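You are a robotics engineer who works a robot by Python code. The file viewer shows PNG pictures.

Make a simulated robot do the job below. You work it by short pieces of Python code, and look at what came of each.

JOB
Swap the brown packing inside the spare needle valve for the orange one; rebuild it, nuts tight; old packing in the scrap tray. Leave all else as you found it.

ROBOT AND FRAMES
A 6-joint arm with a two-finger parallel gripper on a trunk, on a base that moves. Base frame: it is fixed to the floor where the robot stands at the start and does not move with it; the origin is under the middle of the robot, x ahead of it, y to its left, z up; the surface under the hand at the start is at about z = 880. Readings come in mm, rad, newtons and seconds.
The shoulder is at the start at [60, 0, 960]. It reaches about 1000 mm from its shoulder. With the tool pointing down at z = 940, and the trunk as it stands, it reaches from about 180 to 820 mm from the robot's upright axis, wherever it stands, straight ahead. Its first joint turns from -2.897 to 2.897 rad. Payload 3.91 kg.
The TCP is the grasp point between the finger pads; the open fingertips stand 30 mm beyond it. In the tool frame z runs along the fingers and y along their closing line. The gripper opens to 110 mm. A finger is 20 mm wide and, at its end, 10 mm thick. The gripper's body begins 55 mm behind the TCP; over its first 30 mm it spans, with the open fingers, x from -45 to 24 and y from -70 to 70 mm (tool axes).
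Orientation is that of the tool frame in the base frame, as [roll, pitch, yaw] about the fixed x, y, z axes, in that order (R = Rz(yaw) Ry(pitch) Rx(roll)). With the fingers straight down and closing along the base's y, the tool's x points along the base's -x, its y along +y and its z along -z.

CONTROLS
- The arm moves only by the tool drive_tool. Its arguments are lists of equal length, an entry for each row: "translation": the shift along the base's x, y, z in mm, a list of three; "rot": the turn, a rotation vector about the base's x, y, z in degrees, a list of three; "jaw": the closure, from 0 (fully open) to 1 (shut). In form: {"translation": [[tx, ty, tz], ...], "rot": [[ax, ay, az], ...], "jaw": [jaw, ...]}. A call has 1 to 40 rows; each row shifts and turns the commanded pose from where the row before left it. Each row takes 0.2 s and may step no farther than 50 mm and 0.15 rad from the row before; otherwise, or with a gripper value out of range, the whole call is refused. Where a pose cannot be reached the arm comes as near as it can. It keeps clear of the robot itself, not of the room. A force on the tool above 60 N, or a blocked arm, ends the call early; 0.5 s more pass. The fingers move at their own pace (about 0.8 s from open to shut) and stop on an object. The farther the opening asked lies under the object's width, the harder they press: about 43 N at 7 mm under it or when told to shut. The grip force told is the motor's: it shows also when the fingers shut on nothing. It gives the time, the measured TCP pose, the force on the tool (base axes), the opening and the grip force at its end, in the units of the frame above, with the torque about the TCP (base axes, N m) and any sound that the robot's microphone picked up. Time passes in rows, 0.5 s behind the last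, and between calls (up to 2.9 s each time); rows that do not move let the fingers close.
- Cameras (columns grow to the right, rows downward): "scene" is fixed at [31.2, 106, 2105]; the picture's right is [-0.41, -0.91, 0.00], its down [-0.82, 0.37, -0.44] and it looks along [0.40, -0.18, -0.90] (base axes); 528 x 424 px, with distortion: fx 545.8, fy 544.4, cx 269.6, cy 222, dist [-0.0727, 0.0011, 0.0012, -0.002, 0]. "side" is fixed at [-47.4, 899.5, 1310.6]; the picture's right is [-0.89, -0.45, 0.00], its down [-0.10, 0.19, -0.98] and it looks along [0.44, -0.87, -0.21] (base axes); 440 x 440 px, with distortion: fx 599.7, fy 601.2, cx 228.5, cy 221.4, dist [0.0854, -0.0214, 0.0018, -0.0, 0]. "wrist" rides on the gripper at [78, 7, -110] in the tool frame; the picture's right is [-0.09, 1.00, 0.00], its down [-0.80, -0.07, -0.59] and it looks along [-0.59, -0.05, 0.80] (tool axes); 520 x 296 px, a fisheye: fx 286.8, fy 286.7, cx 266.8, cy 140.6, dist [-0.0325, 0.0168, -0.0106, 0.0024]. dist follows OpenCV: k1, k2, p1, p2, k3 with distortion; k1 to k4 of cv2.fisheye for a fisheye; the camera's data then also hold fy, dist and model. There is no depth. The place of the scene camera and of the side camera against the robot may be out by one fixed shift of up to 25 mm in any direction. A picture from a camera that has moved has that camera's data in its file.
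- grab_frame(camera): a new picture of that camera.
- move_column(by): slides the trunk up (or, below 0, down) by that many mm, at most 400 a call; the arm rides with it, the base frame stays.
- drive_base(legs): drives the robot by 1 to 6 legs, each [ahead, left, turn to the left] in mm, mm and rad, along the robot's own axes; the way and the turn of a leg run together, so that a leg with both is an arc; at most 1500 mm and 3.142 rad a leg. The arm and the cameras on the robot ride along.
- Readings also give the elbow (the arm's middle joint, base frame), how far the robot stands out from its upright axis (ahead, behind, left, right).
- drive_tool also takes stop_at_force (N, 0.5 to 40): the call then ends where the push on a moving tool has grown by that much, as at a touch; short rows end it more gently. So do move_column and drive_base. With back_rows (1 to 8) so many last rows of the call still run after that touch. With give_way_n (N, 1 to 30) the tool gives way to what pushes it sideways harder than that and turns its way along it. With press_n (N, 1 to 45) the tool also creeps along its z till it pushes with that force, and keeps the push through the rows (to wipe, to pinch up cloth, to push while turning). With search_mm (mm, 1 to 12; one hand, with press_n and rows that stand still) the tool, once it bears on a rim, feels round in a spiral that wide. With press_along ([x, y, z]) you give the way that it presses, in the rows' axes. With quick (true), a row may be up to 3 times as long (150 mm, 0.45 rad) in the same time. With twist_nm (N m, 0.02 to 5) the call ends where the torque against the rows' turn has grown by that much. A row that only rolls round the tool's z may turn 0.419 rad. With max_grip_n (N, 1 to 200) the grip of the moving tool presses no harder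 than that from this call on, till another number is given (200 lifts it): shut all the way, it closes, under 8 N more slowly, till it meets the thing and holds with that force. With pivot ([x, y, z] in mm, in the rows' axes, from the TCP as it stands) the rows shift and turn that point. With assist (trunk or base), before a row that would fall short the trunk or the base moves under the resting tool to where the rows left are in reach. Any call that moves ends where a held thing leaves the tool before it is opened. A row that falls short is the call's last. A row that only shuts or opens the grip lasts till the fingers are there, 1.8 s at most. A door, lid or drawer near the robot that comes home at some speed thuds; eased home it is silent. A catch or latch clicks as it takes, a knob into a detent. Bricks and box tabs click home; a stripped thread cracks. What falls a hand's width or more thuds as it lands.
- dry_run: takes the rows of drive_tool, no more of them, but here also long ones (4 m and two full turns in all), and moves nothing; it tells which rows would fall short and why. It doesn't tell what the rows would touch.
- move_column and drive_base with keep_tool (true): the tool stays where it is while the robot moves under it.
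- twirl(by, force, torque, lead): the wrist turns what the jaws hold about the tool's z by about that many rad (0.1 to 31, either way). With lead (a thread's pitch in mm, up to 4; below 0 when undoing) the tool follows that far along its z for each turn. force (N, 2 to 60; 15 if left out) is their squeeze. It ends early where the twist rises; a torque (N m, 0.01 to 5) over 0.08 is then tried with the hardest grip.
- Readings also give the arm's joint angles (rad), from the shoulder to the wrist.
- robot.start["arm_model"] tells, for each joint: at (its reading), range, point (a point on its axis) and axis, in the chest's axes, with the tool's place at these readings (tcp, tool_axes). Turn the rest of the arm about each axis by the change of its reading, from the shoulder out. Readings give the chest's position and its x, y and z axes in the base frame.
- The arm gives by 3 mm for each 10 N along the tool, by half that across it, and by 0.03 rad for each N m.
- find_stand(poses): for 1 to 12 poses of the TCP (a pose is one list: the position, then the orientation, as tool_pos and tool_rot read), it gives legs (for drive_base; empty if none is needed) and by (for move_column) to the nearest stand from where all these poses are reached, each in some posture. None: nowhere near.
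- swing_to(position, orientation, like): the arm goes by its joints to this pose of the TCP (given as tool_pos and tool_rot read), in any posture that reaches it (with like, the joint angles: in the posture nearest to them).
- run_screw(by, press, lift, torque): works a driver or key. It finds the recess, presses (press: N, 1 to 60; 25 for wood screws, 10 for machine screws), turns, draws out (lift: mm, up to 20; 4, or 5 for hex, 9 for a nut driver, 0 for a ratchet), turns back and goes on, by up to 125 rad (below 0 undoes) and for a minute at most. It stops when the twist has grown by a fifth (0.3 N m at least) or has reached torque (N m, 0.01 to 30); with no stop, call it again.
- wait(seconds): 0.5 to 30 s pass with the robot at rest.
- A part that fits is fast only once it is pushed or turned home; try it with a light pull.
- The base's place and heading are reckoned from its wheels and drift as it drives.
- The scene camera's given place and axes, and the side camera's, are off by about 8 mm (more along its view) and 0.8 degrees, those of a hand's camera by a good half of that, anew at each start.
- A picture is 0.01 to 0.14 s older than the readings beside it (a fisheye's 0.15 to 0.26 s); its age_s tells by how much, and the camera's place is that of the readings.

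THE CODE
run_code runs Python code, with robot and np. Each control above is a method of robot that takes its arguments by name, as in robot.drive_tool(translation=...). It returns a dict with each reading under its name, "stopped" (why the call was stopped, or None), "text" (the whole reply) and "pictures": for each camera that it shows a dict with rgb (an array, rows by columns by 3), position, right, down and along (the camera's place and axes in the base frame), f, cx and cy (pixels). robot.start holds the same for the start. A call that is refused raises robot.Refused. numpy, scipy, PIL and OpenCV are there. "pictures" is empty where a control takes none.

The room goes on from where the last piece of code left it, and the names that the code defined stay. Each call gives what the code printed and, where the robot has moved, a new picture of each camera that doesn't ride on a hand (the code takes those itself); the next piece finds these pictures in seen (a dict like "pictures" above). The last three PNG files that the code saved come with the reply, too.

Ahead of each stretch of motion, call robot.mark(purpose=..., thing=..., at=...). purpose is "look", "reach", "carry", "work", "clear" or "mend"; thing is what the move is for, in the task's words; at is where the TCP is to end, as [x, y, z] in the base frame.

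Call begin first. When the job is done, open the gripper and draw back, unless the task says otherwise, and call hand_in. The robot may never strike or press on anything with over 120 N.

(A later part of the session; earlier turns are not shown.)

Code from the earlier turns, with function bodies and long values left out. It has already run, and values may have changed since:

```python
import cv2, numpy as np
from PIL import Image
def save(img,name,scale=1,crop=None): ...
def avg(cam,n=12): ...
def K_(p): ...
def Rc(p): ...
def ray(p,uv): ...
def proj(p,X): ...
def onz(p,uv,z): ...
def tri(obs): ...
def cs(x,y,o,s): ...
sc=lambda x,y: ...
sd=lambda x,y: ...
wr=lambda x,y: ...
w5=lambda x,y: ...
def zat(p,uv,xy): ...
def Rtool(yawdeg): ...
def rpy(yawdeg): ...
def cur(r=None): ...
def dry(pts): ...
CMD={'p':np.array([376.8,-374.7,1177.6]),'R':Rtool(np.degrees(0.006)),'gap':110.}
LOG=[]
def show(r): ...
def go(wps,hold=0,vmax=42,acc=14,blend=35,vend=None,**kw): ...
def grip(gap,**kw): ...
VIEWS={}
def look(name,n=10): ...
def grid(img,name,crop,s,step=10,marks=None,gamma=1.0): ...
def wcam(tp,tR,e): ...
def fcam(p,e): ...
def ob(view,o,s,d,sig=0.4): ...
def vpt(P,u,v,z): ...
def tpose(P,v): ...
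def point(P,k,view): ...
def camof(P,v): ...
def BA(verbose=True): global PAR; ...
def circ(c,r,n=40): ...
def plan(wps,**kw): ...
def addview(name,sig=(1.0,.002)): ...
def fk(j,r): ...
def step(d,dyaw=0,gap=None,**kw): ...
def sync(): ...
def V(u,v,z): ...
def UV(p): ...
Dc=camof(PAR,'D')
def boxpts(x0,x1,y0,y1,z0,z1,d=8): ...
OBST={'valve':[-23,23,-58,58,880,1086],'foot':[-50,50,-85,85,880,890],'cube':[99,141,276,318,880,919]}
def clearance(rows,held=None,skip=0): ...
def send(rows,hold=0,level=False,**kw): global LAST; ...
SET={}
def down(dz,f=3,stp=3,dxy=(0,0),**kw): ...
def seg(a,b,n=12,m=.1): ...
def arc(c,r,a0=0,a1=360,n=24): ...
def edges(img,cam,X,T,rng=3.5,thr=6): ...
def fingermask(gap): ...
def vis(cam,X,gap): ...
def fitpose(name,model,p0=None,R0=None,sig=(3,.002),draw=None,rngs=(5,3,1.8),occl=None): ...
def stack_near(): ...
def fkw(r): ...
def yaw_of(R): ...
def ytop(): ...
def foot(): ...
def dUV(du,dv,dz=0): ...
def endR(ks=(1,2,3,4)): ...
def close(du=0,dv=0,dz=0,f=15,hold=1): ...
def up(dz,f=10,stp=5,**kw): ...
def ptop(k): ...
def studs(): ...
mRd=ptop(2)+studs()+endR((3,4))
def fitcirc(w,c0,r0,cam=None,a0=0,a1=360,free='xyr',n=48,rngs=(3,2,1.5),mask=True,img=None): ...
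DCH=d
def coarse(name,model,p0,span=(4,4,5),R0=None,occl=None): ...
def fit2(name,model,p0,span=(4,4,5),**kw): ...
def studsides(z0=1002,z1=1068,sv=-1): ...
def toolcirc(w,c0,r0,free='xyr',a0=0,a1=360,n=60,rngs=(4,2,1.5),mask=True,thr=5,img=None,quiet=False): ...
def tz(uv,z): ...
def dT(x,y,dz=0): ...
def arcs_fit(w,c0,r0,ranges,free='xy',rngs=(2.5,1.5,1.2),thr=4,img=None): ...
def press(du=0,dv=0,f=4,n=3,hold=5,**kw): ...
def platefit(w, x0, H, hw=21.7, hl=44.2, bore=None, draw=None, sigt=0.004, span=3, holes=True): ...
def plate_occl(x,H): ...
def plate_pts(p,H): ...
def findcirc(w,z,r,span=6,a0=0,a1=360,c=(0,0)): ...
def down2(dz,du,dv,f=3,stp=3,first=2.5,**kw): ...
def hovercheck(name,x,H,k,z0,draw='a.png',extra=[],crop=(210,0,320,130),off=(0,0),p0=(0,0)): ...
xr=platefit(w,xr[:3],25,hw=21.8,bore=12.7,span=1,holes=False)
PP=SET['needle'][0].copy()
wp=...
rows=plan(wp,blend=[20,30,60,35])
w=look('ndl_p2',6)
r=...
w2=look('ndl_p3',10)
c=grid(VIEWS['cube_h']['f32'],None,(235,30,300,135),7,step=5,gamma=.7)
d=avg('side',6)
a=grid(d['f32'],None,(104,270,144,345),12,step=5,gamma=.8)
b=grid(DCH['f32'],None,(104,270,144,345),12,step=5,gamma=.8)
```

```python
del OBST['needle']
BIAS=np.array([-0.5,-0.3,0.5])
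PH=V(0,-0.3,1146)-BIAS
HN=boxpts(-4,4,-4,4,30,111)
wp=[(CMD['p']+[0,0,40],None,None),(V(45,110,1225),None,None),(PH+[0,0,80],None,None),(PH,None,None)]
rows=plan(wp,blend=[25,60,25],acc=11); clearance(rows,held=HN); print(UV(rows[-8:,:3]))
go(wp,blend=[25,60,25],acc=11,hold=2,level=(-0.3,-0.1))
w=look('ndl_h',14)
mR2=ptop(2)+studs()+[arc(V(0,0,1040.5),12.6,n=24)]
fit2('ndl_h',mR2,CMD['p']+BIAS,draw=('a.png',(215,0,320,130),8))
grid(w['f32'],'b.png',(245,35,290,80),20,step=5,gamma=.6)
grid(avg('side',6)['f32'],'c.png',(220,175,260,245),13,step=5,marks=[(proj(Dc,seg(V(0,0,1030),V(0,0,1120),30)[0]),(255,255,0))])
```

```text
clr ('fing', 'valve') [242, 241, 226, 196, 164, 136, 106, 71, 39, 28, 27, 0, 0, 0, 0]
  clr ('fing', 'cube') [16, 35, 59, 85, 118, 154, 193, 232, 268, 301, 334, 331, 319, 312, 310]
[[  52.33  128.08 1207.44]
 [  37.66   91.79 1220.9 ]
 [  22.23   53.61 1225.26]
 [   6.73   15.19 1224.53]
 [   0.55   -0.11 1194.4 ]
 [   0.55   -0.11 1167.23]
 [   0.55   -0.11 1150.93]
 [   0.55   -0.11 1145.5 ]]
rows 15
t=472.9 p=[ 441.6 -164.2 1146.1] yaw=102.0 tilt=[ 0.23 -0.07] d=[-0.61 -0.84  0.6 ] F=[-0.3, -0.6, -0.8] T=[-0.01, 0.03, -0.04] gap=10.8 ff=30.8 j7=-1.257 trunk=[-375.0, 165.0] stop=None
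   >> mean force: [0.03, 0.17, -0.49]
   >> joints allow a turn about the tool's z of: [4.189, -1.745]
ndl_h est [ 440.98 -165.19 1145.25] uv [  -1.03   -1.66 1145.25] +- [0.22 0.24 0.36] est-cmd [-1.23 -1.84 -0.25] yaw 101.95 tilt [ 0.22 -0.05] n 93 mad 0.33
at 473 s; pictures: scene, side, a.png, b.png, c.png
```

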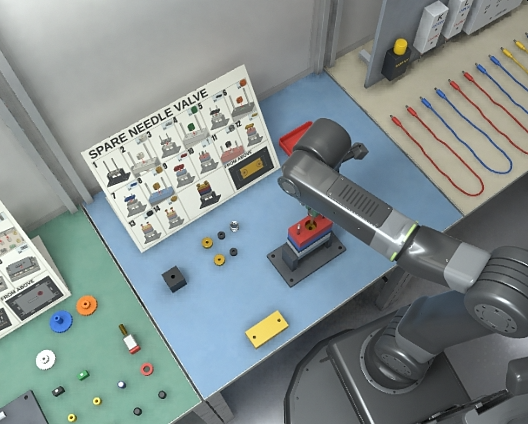

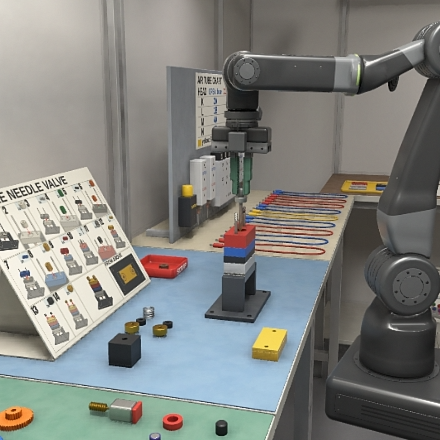

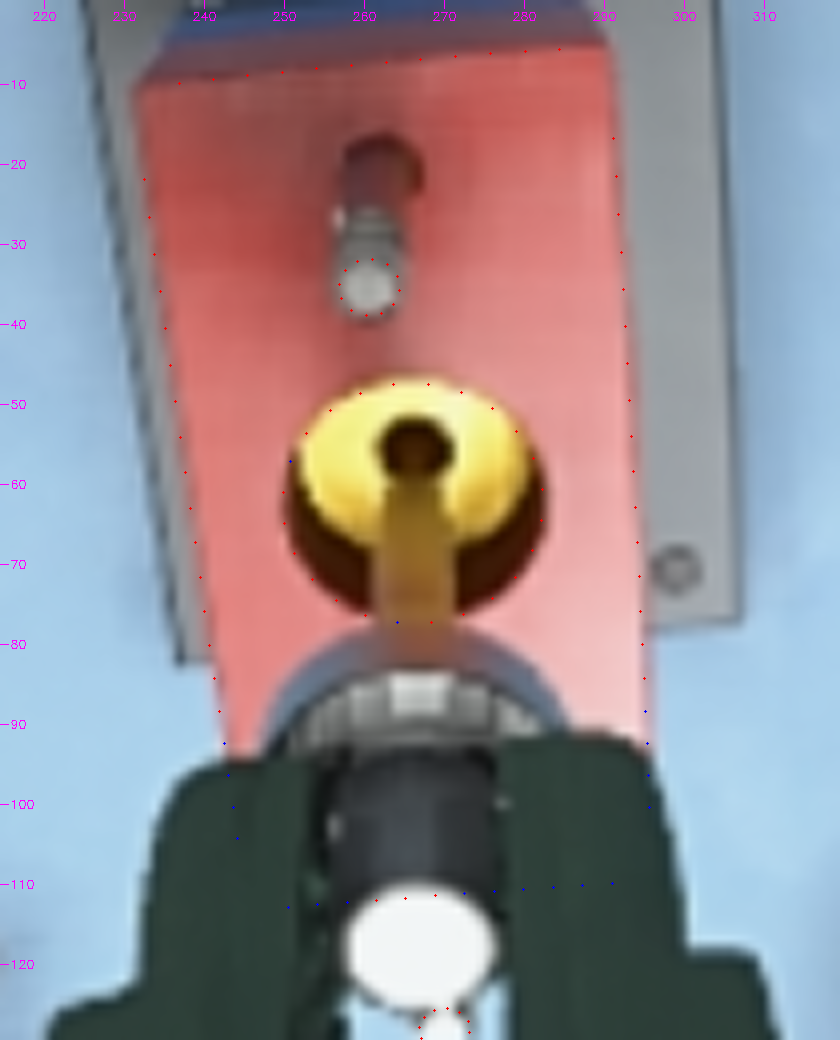

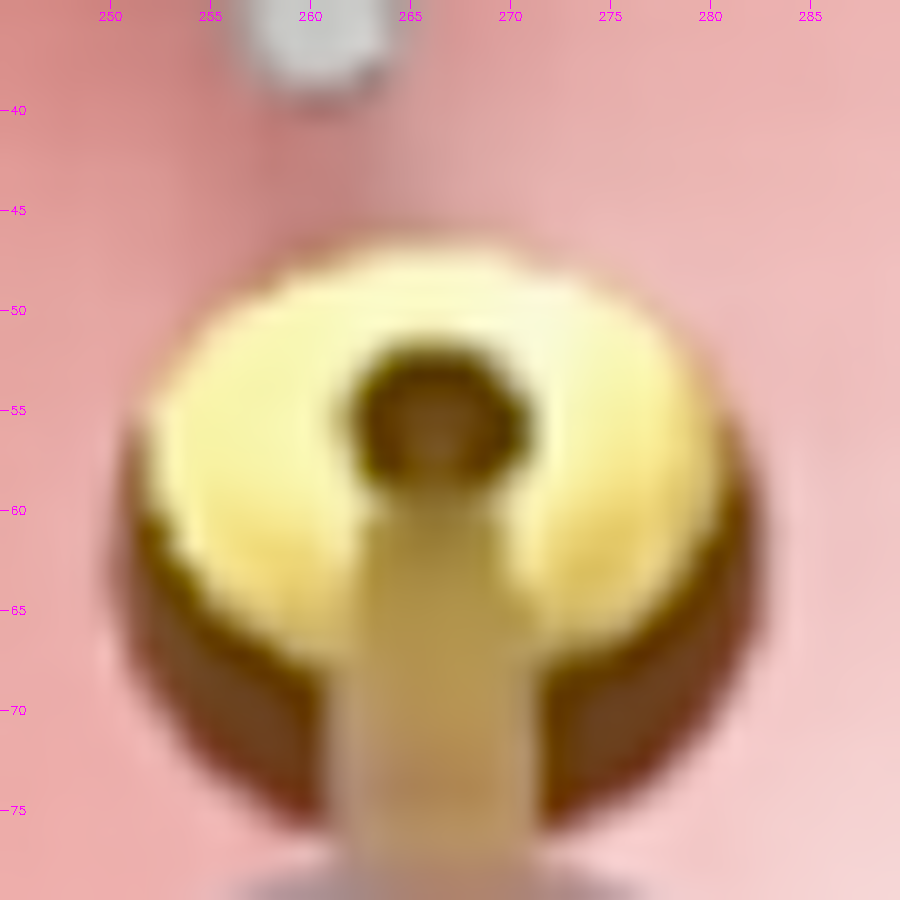

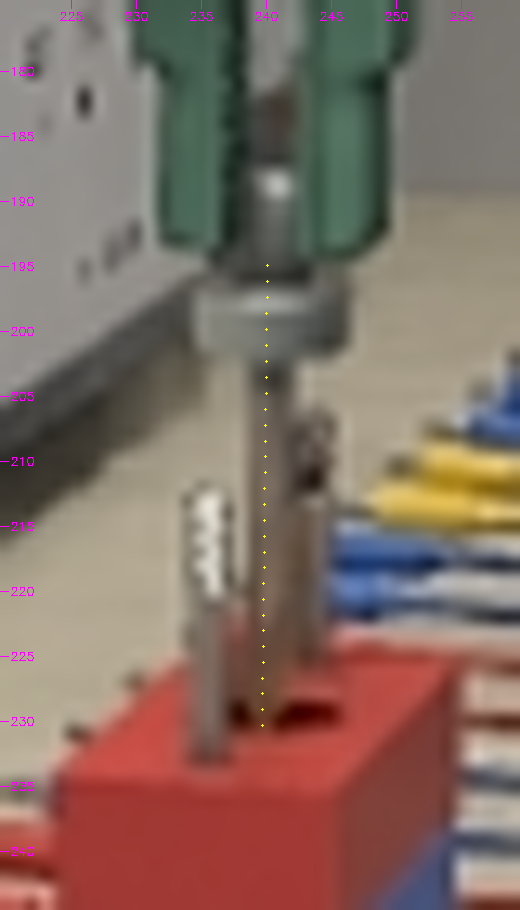

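```python
import inspect
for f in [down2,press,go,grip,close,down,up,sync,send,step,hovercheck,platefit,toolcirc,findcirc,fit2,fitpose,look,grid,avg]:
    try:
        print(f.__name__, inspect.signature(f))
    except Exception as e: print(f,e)
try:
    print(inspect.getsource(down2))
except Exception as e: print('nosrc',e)
print(CMD['p'],UV(CMD['p']),CMD['gap'])
print({k:(np.round(UV(v),1) if np.ndim(v)==1 and len(v)==3 else v) for k,v in SET.items()})
w=avg('wrist',3)
from PIL import Image
Image.fromarray(np.clip(w['rgb'],0,255).astype(np.uint8)).resize((1040,592),Image.LANCZOS).save('w.png')
```

```text
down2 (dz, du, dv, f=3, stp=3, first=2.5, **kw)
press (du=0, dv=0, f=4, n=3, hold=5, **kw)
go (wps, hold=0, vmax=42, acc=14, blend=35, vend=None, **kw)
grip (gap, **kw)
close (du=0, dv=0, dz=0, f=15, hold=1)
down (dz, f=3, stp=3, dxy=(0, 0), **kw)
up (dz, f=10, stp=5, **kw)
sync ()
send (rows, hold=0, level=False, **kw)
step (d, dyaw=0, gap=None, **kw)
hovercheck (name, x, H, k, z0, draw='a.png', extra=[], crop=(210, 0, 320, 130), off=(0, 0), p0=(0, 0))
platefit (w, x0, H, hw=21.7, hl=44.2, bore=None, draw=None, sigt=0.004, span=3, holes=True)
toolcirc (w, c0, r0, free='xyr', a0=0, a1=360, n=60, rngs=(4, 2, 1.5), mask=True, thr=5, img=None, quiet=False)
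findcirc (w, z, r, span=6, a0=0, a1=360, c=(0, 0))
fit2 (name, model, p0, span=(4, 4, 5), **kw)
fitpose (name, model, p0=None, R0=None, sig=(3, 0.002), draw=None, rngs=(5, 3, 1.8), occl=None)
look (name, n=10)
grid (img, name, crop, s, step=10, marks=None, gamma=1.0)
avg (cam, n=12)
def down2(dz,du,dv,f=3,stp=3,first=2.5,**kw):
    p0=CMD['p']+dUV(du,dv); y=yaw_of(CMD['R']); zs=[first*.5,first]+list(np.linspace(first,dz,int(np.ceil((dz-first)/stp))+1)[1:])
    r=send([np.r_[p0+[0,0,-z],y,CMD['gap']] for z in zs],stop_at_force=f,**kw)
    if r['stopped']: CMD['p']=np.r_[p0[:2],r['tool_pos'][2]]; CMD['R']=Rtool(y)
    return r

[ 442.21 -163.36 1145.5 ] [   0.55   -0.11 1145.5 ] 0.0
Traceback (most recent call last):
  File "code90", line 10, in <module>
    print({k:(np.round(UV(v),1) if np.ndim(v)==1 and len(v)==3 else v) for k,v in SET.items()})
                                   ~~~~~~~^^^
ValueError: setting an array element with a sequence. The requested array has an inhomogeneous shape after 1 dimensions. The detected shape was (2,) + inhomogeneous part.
at 473 s; pictures: none, as the robot has not moved
```

```python
print(SET)
w=avg('wrist',3)
from PIL import Image
Image.fromarray(np.clip(w['rgb'],0,255).astype(np.uint8)).resize((1040,592),Image.LANCZOS).save('w.png')
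```

```text
{'nutR': (array([505.8,  39.6, 913. ]), np.float64(101.82428979881745)), 'nutL': (array([560.7,  50.4, 912. ]), np.float64(101.82428979881745)), 'spL': (array([568.61,  11.29, 910.5 ]), np.float64(101.82428979881745)), 'spR': (array([514.77,   0.05, 911.  ]), np.float64(101.82428979881745)), 'yellow': (array([304.9 ,   2.17, 912.  ]), np.float64(101.82428979881745)), 'cap': (array([576.79, -27.86, 919.3 ]), np.float64(101.82428979881745)), 'needle': (array([499.56, 154.64, 989.8 ]), np.float64(101.82428979881745)), 'red': (array([373.42,  16.49, 915.2 ]), np.float64(101.82428979881745)), 'bush': (array([522.95, -39.11, 918.8 ]), np.float64(101.82428979881745)), 'blue': (array([441.94,  30.8 , 914.9 ]), np.float64(101.82428979881745))}
at 473 s; pictures: w.png
```

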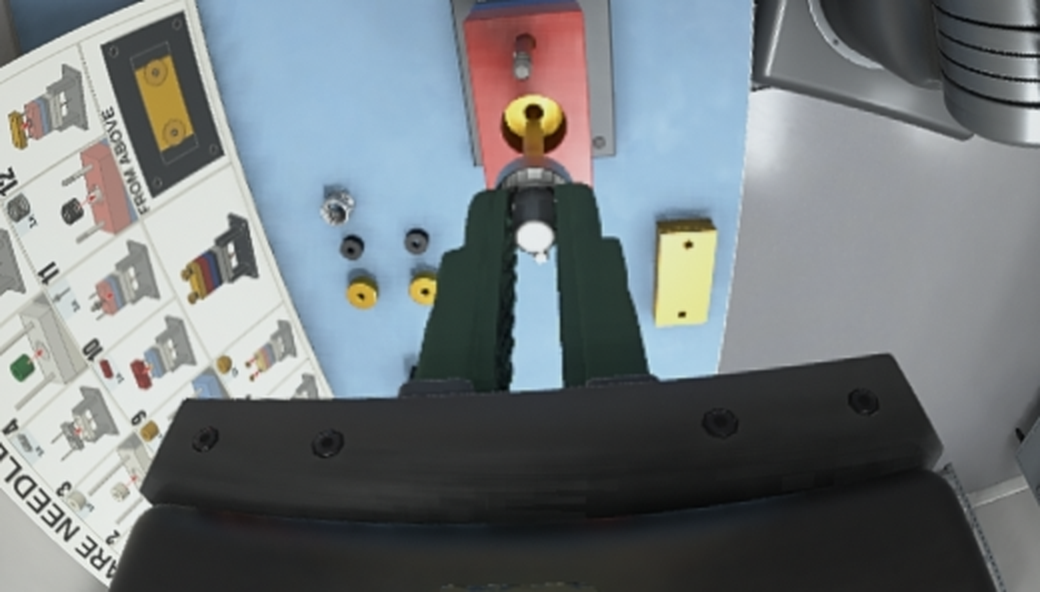

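```python
robot.mark(purpose='carry',thing='needle',at=[float(a) for a in V(0.6,0.6,1072)])
r=down2(78,0.1,0.7,f=5,stp=4)
w=look('ndl_d',3); grid(w['f32'],'a.png',(190,0,350,170),6);
```

```text
t=477.7 p=[ 442.4 -163.1 1073.1] yaw=102.0 tilt=[ 0.23 -0.07] d=[ 0.24 -0.45  5.6 ] F=[0.8, -0.6, 1.3] T=[-0.01, 0.02, 0.01] gap=10.8 ff=30.4 j7=-1.255 trunk=[-375.0, 165.0] stop=stopped in row 21: the force on the tool changed by as much as was asked; the commanded pose now lies on the row's line, as far along as the tool got
   >> joints allow a turn about the tool's z of: [4.189, -1.745]
   >> stopped in row 21: the force on the tool changed by as much as was asked; the commanded pose now lies on the row's line, as far along as the tool got
at 478 s; pictures: scene, side, a.png
```

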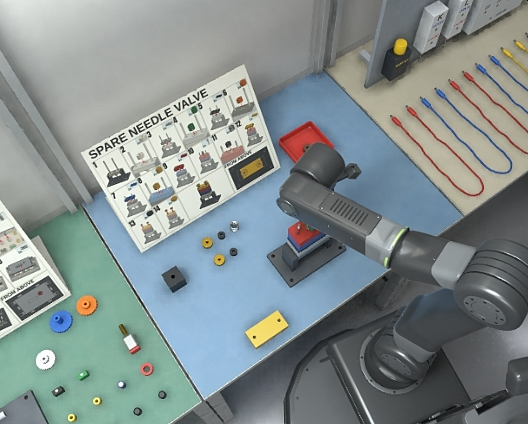

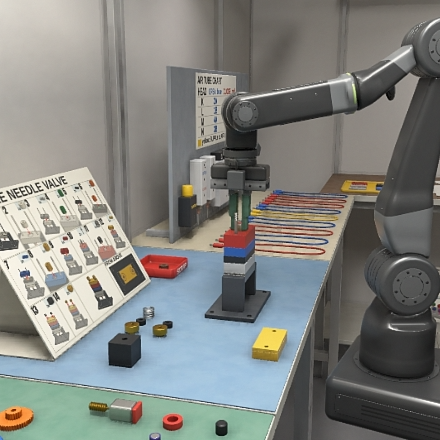

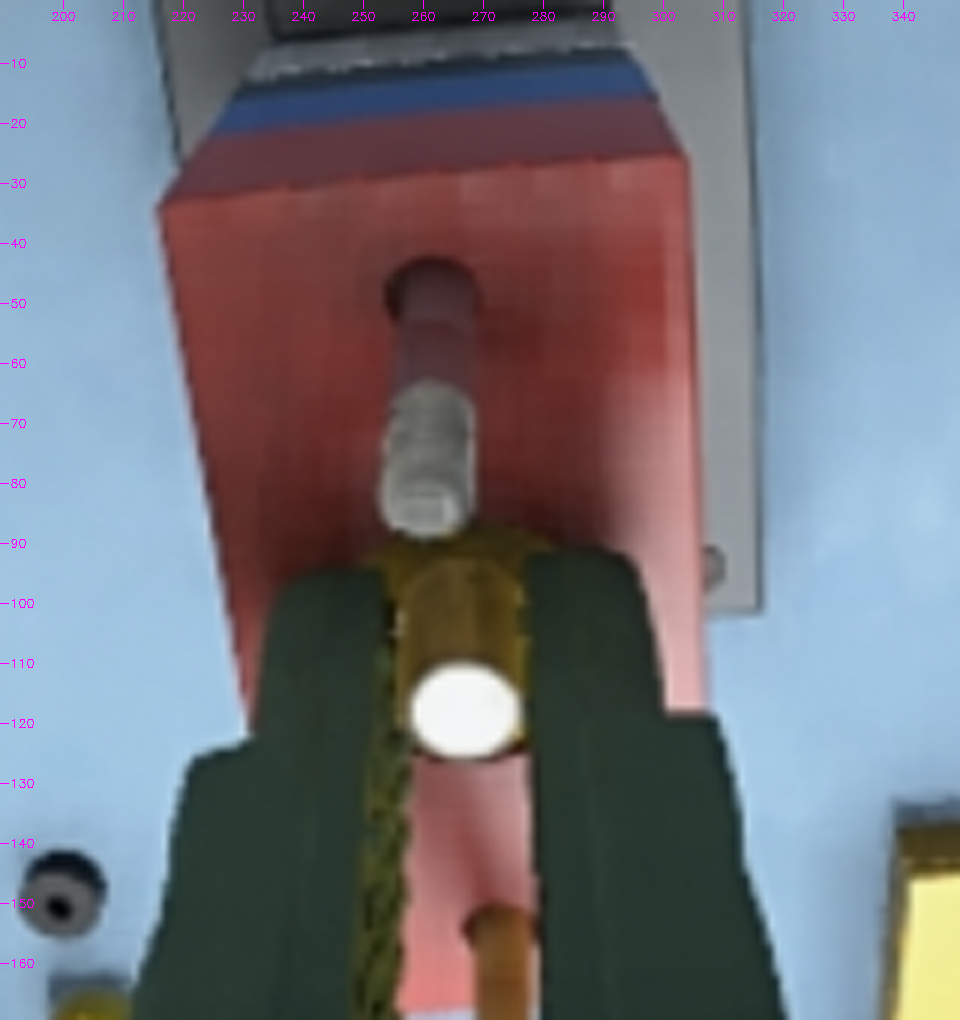

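```python
robot.mark(purpose='work',thing='needle',at=[float(a) for a in CMD['p']])
r=press(0,0,f=5,n=1,hold=4)
w=look('ndl_s',6)
e=fit2('ndl_s',mRd,V(-0.5,-0.5,1072),draw=('a.png',(190,0,350,170),6))
```

```text
t=478.9 p=[ 442.4 -163.1 1073. ] yaw=102.0 tilt=[ 0.11 -0.09] d=[ 0.24 -0.45 -0.1 ] F=[-0.7, -1.4, 3.5] T=[0.05, 0.06, 0.0] gap=10.8 ff=30.7 j7=-1.257 trunk=[-375.0, 165.0] stop=None
   >> mean force: [0.29, -0.45, 3.38]
   >> joints allow a turn about the tool's z of: [4.189, -1.745]
ndl_s est [ 442.06 -163.58 1072.01] uv [   0.37   -0.29 1072.01] +- [0.09 0.12 0.28] est-cmd [-0.1  -0.92 -0.99] yaw 101.92 tilt [0.19 0.07] n 91 mad 0.17
at 479 s; pictures: scene, side, a.png
```

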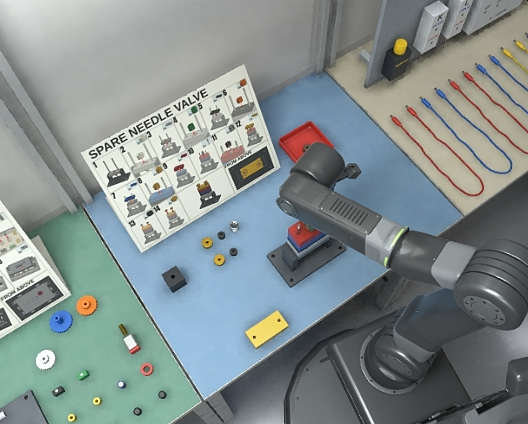

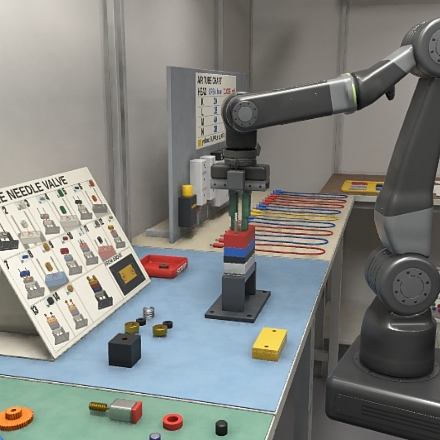

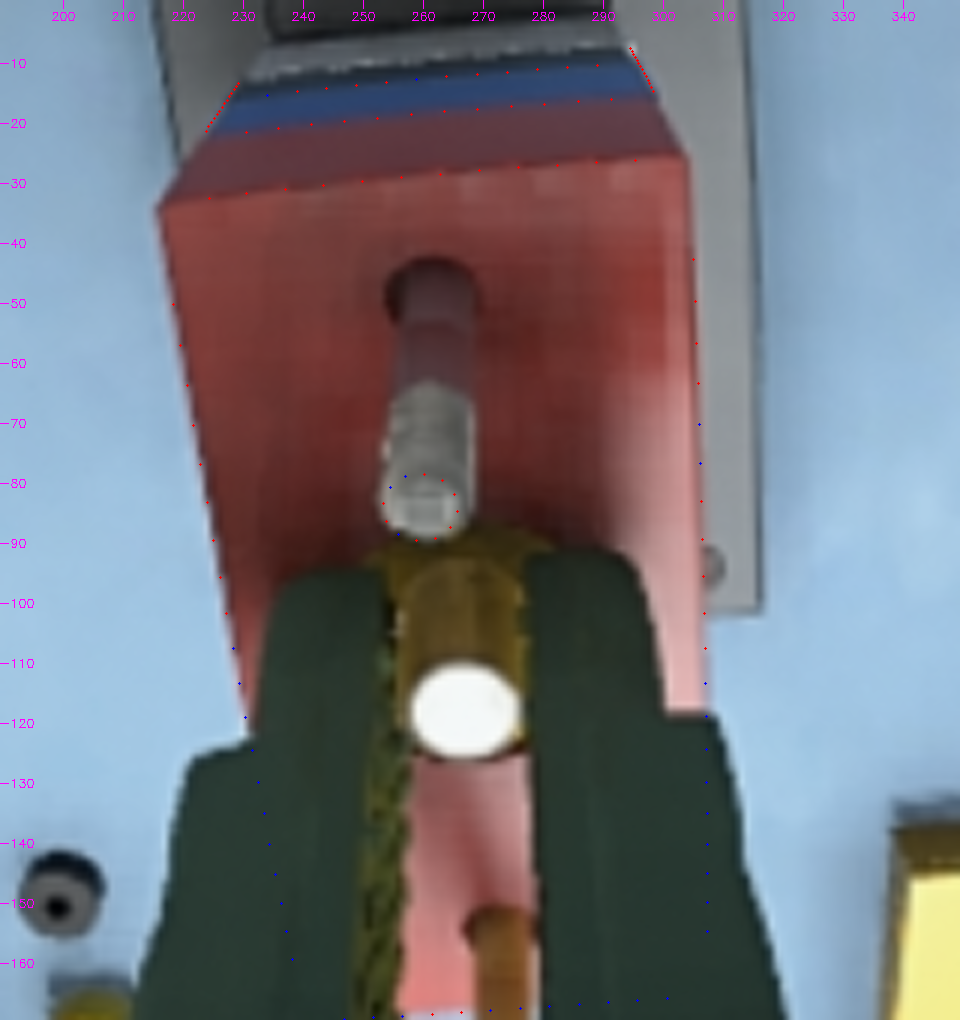

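```python
w=VIEWS['ndl_h']; cam=w['cam']
mk=[]
for k,dz,r_ in(('cap',23.7,11),('spL',22,9.15),('spR',22,9.15),('nutL',18.5,13),('nutR',18.5,13)):
    p=SET[k][0]-[0,0,dz]; X,_=arc(p,r_,0,360,24); mk.append((proj(cam,X),(255,0,0)))
    print(k,UV(SET[k][0]))
grid(w['f32'],'a.png',(140,70,240,170),9,marks=mk);
print(OBST.keys() if isinstance(OBST,dict) else OBST)
print([k for k in VIEWS])
```

```text
cap [160.  105.  919.3]
spL [160.  145.  910.5]
spR [105. 145. 911.]
nutL [160.25 184.9  912.  ]
nutR [104.31 185.55 913.  ]
dict_keys(['valve', 'foot', 'cube', 'yellow', 'smalls', 'tray', 'panel', 'box', 'wall'])
['hovR', 'atR', 'atR2', 'atR3', 'atR4', 'nutR_low', 'nutR_set', 'atL', 'atL2', 'atL3', 'atL4', 'atL5', 'nutL_set', 'spL', 'spL_g', 'spL_set', 'spR', 'spR_g', 'spR_set', 'yel', 'yel_g', 'yel_up', 'yel_set', 'spr', 'spr_g', 'spr_up', 'spr_set', 'ndl', 'ndl_g', 'ndl_up', 'cube_h', 'cube_h2', 'cube_set', 'cube_rel', 'red', 'red_g', 'red_up', 'red_set', 'bush', 'bush_g', 'bush_up', 'bush_set', 'blue', 'blue_g', 'blue_up', 'blue_set', 'brown', 'brown_g', 'brown_up', 'tray', 'org', 'org2', 'org_g', 'org_h', 'org_s', 'org_s2', 'blue_p', 'blue_p2', 'blue_h', 'blue_d', 'blue_d2', 'blue_d3', 'blue_d4', 'bush_p', 'bush_p2', 'bush_h', 'bush_s', 'red_p', 'red_p2', 'red_h', 'red_d', 'red_d2', 'red_d3', 'red_d4', 'ndl_p', 'ndl_p2', 'ndl_p3', 'ndl_h', 'ndl_d', 'ndl_s']
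at 479 s; pictures: a.png
```

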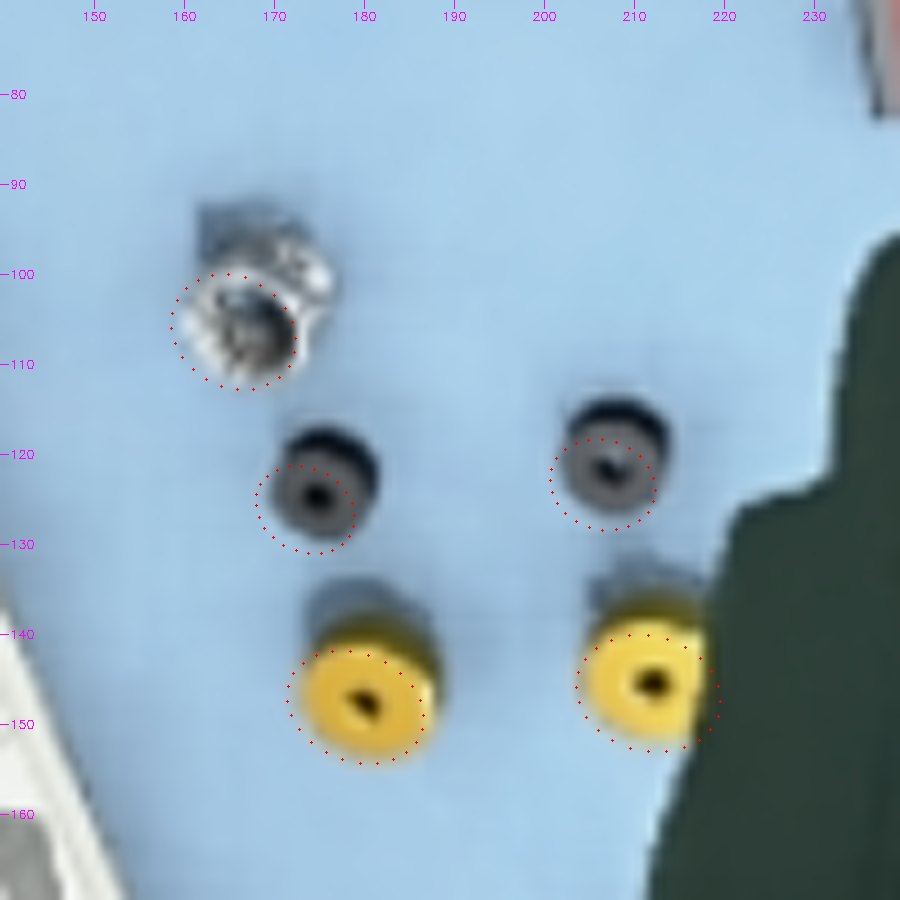

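```python
robot.mark(purpose='clear',thing='needle',at=[float(a) for a in V(0.6,0.6,1130)])
grip(34)
P=SET['cap'][0]
wps=[(np.r_[CMD['p'][:2],1135],None,None),(V(110,75,1135),None,None),(np.r_[P[:2],1000],None,None),(P,None,None)]
rows=plan(wps,blend=[18,60,40]); clearance(rows)
print(np.round(np.c_[UV(rows[:,:3]),rows[:,3:]],0))
```

```text
t=479.7 p=[ 442.4 -162.9 1073. ] yaw=101.8 tilt=[-0.01 -0.12] d=[ 0.24 -0.25  0.  ] F=[-0.1, 0.1, 3.2] T=[0.0, 0.09, 0.0] gap=33.8 ff=0.0 j7=-1.257 trunk=[-375.0, 165.0] stop=None
   >> mean force: [0.36, -0.15, 3.1]
   >> joints allow a turn about the tool's z of: [4.189, -1.745]
  clr ('fing', 'valve') [0, 0, 18, 19, 30, 55, 71, 86, 101, 108, 109, 109, 109]
  clr ('fing', 'smalls') [210, 227, 246, 231, 221, 201, 169, 132, 94, 57, 28, 20, 20]
[[   1.    1. 1082.  102.   34.]
 [   1.    1. 1104.  102.   34.]
 [  10.    7. 1134.  102.   34.]
 [  43.   29. 1135.  102.   34.]
 [  75.   51. 1134.  102.   34.]
 [ 105.   71. 1119.  102.   34.]
 [ 127.   85. 1089.  102.   34.]
 [ 140.   93. 1053.  102.   34.]
 [ 153.  101. 1017.  102.   34.]
 [ 159.  105.  978.  102.   34.]
 [ 160.  105.  946.  102.   34.]
 [ 160.  105.  926.  102.   34.]
 [ 160.  105.  919.  102.   34.]]
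at 480 s; pictures: scene, side
```

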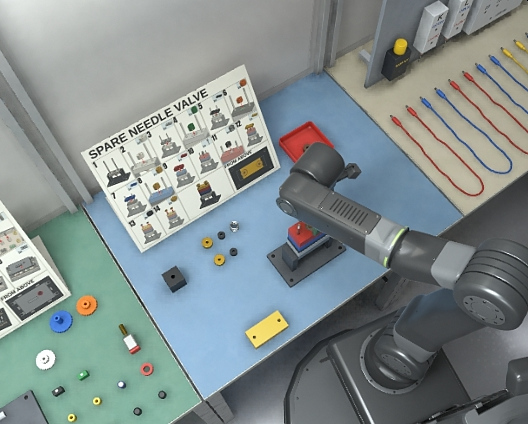

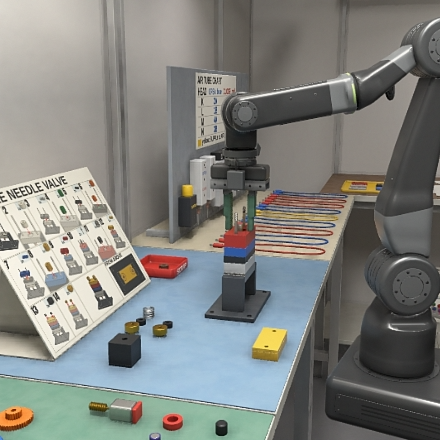

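```python
w=look('ndl_rel',6)
e=fit2('ndl_rel',mRd,V(0.3,-0.3,1072))
a=grid(w['f32'],None,(210,30,330,170),6); 
w0=VIEWS['ndl']; print(w0['cmd'],w0['gap'],UV(w0['est'][0]) if 'est' in w0 else None)
b=grid(w0['f32'],None,(210,30,330,170),6)
Image.fromarray(np.hstack([a,b])).save('a.png')
for p,y,r in LOG[-12:]: print(np.round(UV(p),1),r['contact_force'],r['finger_gap'],r.get('mean force'))
```

```text
ndl_rel est [ 442.61 -163.19 1071.99] uv [   0.98   -0.03 1071.99] +- [0.11 0.09 0.17] est-cmd [ 0.45 -0.54 -1.01] yaw 101.85 tilt [-0.07  0.02] n 92 mad 0.18
(array([ 444.24, -163.06, 1077.  ]), np.float64(101.82428979881746)) 25.2 [   0.52    0.73 1074.66]
[  -0.    -1.1 1047.5] [-0.4, 2.1, -1.8] 43.6 None
[   0.2   -0.8 1106.4] [-2.3, 3.3, 0.2] 43.6 [-1.63, 3.44, 1.92]
[   0.     0.1 1106.2] [-0.3, -0.2, -2.7] 43.6 [0.2, -0.26, -0.27]
[   0.     0.3 1046.9] [0.2, -0.8, -2.3] 43.6 None
[   0.     0.3 1050.5] [0.4, -0.3, -0.5] 55.5 [0.21, 0.0, 0.0]
[121.7 299.4 989. ] [0.6, 0.0, 0.5] 31.5 [0.0, 0.09, -0.24]
[121.7 299.4 989. ] [0.4, 1.1, 1.0] 10.8 [-0.11, 0.25, -0.19]
[ 121.7  299.4 1039. ] [-0.4, -0.9, 0.0] 10.8 None
[   0.6   -0.1 1145.5] [-0.3, -0.6, -0.8] 10.8 [0.03, 0.17, -0.49]
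[   0.7    0.6 1067.5] [0.8, -0.6, 1.3] 10.8 None
[   0.7    0.6 1073.1] [-0.7, -1.4, 3.5] 10.8 [0.29, -0.45, 3.38]
[   0.7    0.6 1073. ] [-0.1, 0.1, 3.2] 33.8 [0.36, -0.15, 3.1]
at 480 s; pictures: a.png
```

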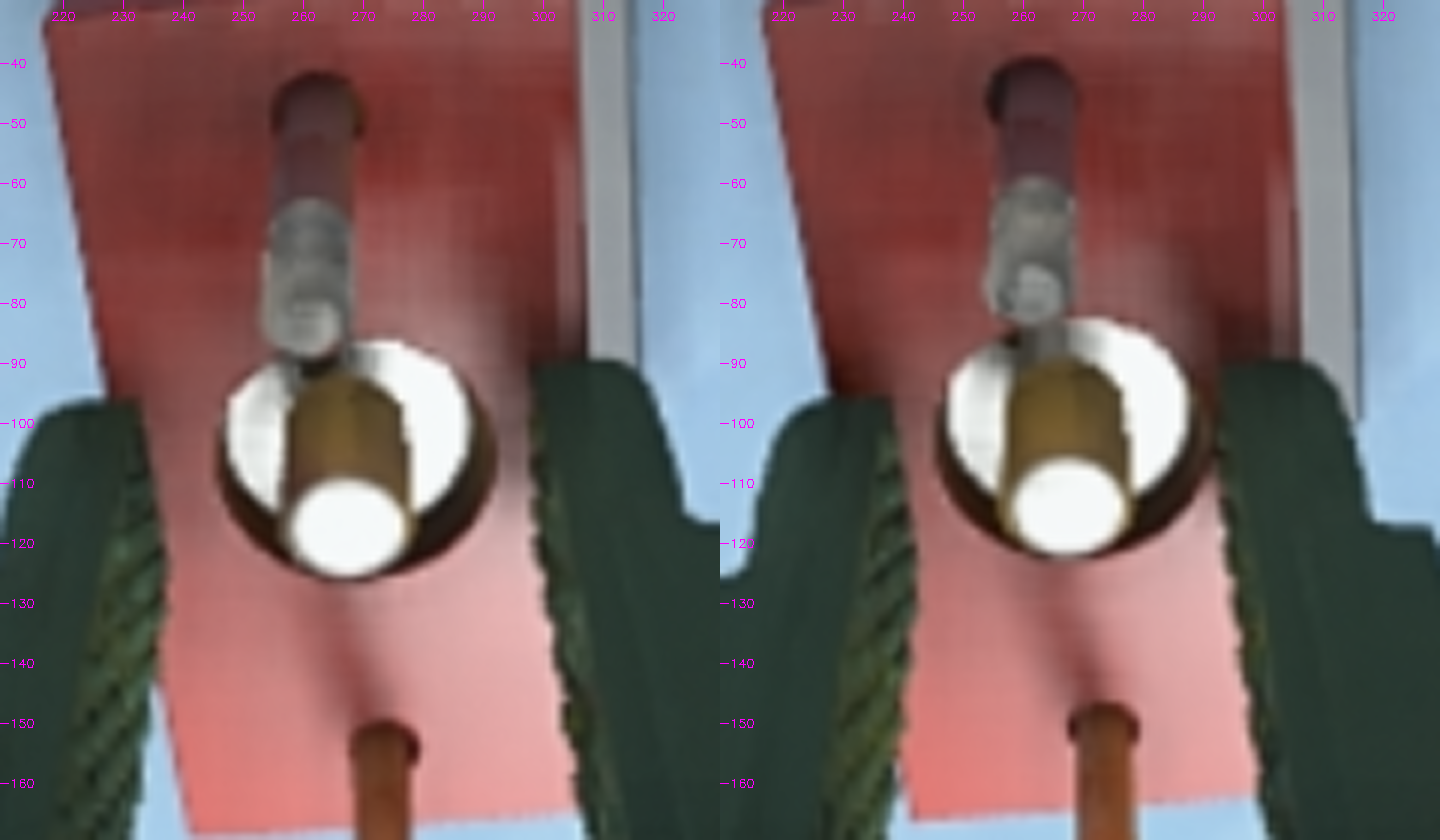

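```python
P=SET['cap'][0]
robot.mark(purpose='reach',thing='spring',at=[float(a) for a in P])
r=go(wps,blend=[18,60,40],hold=2)
w=look('spr_p',6)
a=grid(w['f32'],None,(210,60,330,170),6); b=grid(VIEWS['spr_set']['f32'],None,(210,60,330,170),6); print(VIEWS['spr_set']['cmd'],VIEWS['spr_set']['gap'],VIEWS['spr_set']['meas'][0])
Image.fromarray(np.hstack([a,b])).save('a.png')
```

```text
rows 13
t=483.5 p=[578.6 -28.5 916.4] yaw=101.8 tilt=[ 0.11 -0.09] d=[ 1.81 -0.64 -2.9 ] F=[-0.2, 0.2, 0.8] T=[-0.02, 0.02, -0.01] gap=33.8 ff=0.1 j7=-1.157 trunk=[-375.0, 165.0] stop=None
   >> mean force: [0.18, 0.04, 0.02]
   >> joints allow a turn about the tool's z of: [4.014, -1.745]
(array([576.79, -27.86, 919.3 ]), np.float64(101.82428979881746)) 22.1 [577.2 -28.  919.3]
at 484 s; pictures: scene, side, a.png
```

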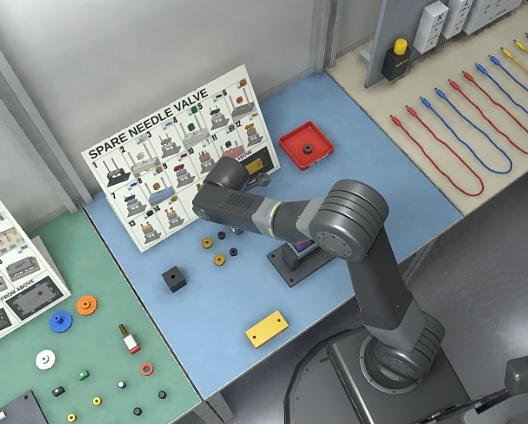

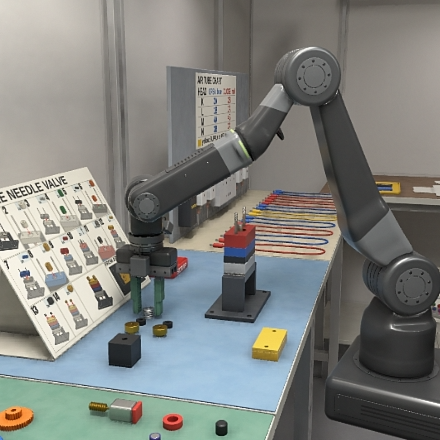

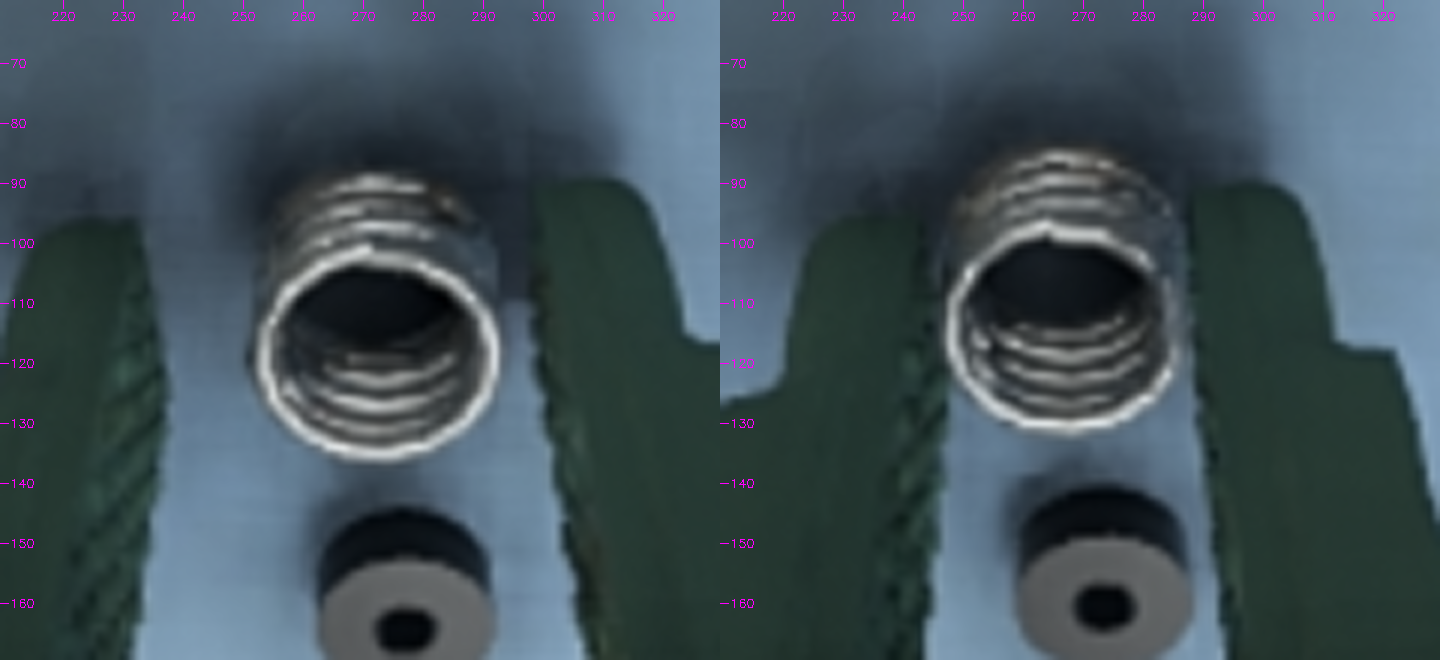

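```python
for nm,z in(('spr_set',23.7),('spr_p',20.8)):
    w=VIEWS[nm]
    c=findcirc(w,z,11,span=6,a0=90,a1=270); print(nm,c)
    x=toolcirc(w,c,11,free='xyr',a0=70,a1=290,rngs=(1.5,1.2,1))
    x=toolcirc(w,x[:3],11,free='xyz',a0=70,a1=290,rngs=(1.5,1.2,1))
# spacer L top as height reference
for nm,z in(('spr_set',30),('spr_p',27)):
    w=VIEWS[nm]; c=findcirc(w,z,9.15,span=6,c=(-40,0)); x=toolcirc(w,c,9.15,free='xyr',rngs=(1.5,1.2,1),mask=False)
```

```text
spr_set [-0.4  0.  23.7]
  tool circ [ 1.27  3.   23.7 ] dia 26.91 n 2 mad 0.00
  tool circ [ 1.99  3.09 22.98] dia 22.00 n 13 mad 0.13
spr_p [-1.2  2.8 20.8]
  tool circ [-1.7   2.93 20.8 ] dia 20.91 n 51 mad 0.06
  tool circ [-5.81  2.71 27.32] dia 22.00 n 51 mad 0.06
  tool circ [-37.24   0.8   30.  ] dia 18.42 n 57 mad 0.10
  tool circ [-37.98   2.88  27.  ] dia 18.37 n 57 mad 0.09
at 484 s; pictures: none, as the robot has not moved
```

```python
r=close(-2.7,0.7,2.5,f=10,hold=2)
w=look('spr_p2',6)
a=grid(w['f32'],None,(210,60,330,170),6); b=grid(VIEWS['spr_set']['f32'],None,(210,60,330,170),6)
Image.fromarray(np.hstack([a,b])).save('a.png')
c=findcirc(w,30,9.15,span=6,c=(-40,0)); x=toolcirc(w,c,9.15,free='xyr',rngs=(1.5,1.2,1),mask=False)
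```

```text
t=485.6 p=[576.4 -28.6 919.1] yaw=101.8 tilt=[-0.01 -0.12] d=[ 2.4  -0.87 -2.7 ] F=[-0.5, -1.2, 2.3] T=[0.02, 0.03, 0.03] gap=22.3 ff=11.2 j7=-1.155 trunk=[-375.0, 165.0] stop=None
   >> mean force: [-0.22, 0.35, 2.03]
   >> joints allow a turn about the tool's z of: [4.014, -1.745]
  tool circ [-37.42  -0.5   30.  ] dia 18.28 n 56 mad 0.09
at 486 s; pictures: scene, side, a.png
```

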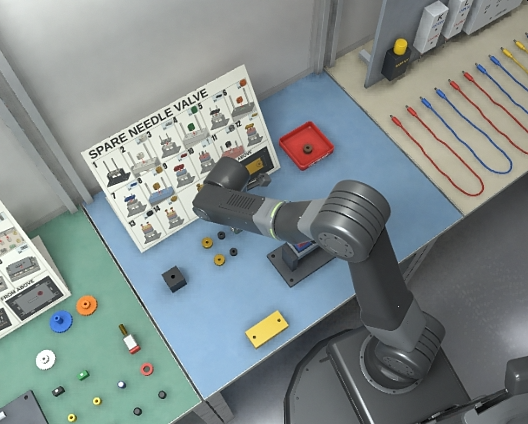

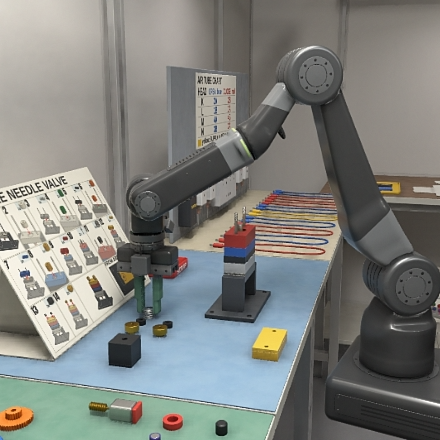

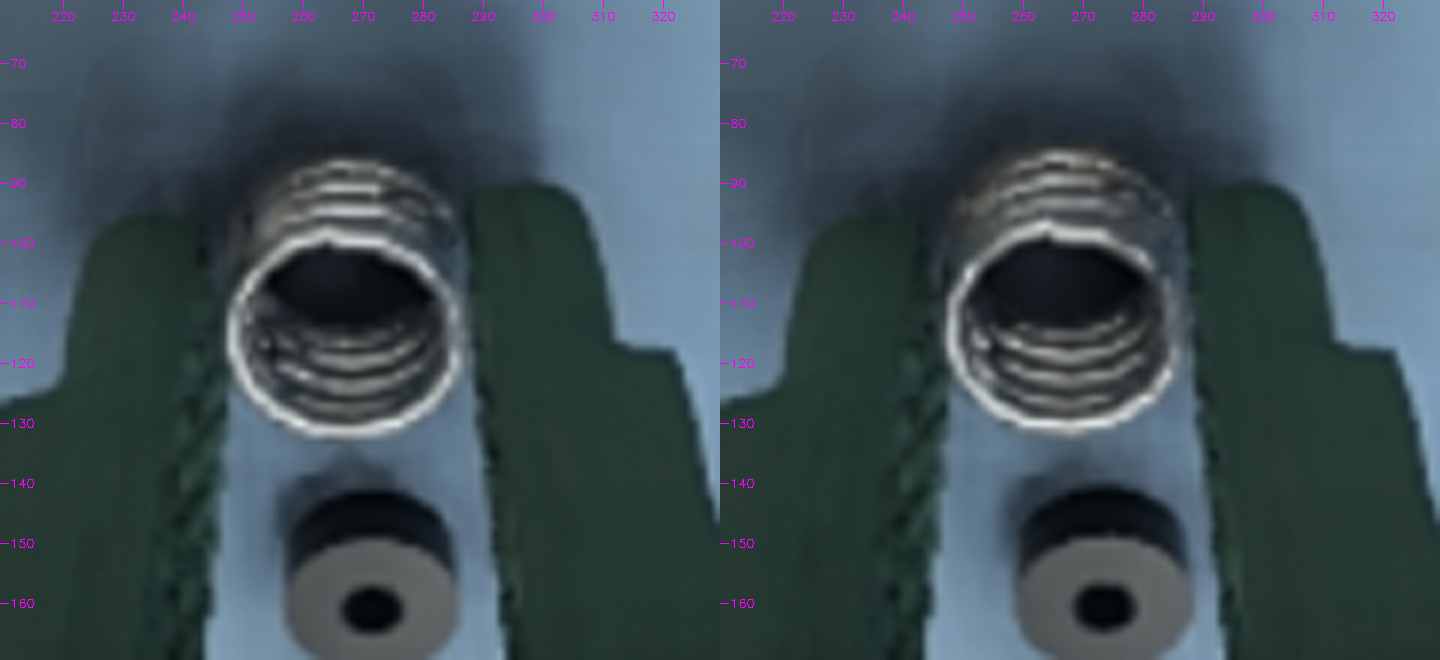

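```python
robot.mark(purpose='carry',thing='spring',at=[float(a) for a in V(0.6,0,1074.6)])
wps=[(np.r_[CMD['p'][:2],1020],None,None),(V(95,55,1142),None,None),(V(0.6,0.0,1142),None,None),(V(0.6,0.0,1099),None,None)]
rows=plan(wps,blend=[45,50,16]); clearance(rows,held=boxpts(-11,11,-11,11,23,40))
print(np.round(np.c_[UV(rows[:,:3]),rows[:,3:]],0))
r=go(wps,blend=[45,50,16],hold=2)
w=look('spr_h',6)
e=fit2('spr_h',mRd,V(0,-0.5,1099),draw=('a.png',(200,0,340,170),6))
```

```text
clr ('fing', 'valve') [113, 113, 112, 103, 84, 67, 50, 28, 16, 0, 0, 0]
  clr ('fing', 'smalls') [18, 26, 60, 100, 138, 175, 207, 226, 242, 241, 225, 220]
[[ 157.  106.  931.  102.    0.]
 [ 157.  106.  955.  102.    0.]
 [ 157.  105.  992.  102.    0.]
 [ 149.   99. 1032.  102.    0.]
 [ 133.   86. 1068.  102.    0.]
 [ 115.   72. 1102.  102.    0.]
 [  91.   54. 1130.  102.    0.]
 [  58.   33. 1142.  102.    0.]
 [  22.   13. 1142.  102.    0.]
 [   1.    0. 1127.  102.    0.]
 [   1.    0. 1106.  102.    0.]
 [   1.    0. 1099.  102.    0.]]
rows 12
t=489.2 p=[ 442.4 -163.9 1097.1] yaw=101.8 tilt=[-0.01 -0.12] d=[ 0.17 -0.66 -1.9 ] F=[0.7, 0.4, 0.1] T=[-0.01, -0.02, 0.04] gap=22.3 ff=11.0 j7=-1.262 trunk=[-375.0, 165.0] stop=None
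   >> mean force: [-0.1, 0.03, -0.14]
   >> joints allow a turn about the tool's z of: [4.189, -1.745]
spr_h est [ 441.65 -165.94 1095.98] uv [  -0.52   -2.52 1095.98] +- [0.12 0.14 0.18] est-cmd [-0.58 -2.69 -3.02] yaw 101.86 tilt [-0.11  0.28] n 91 mad 0.18
at 489 s; pictures: scene, side, a.png
```

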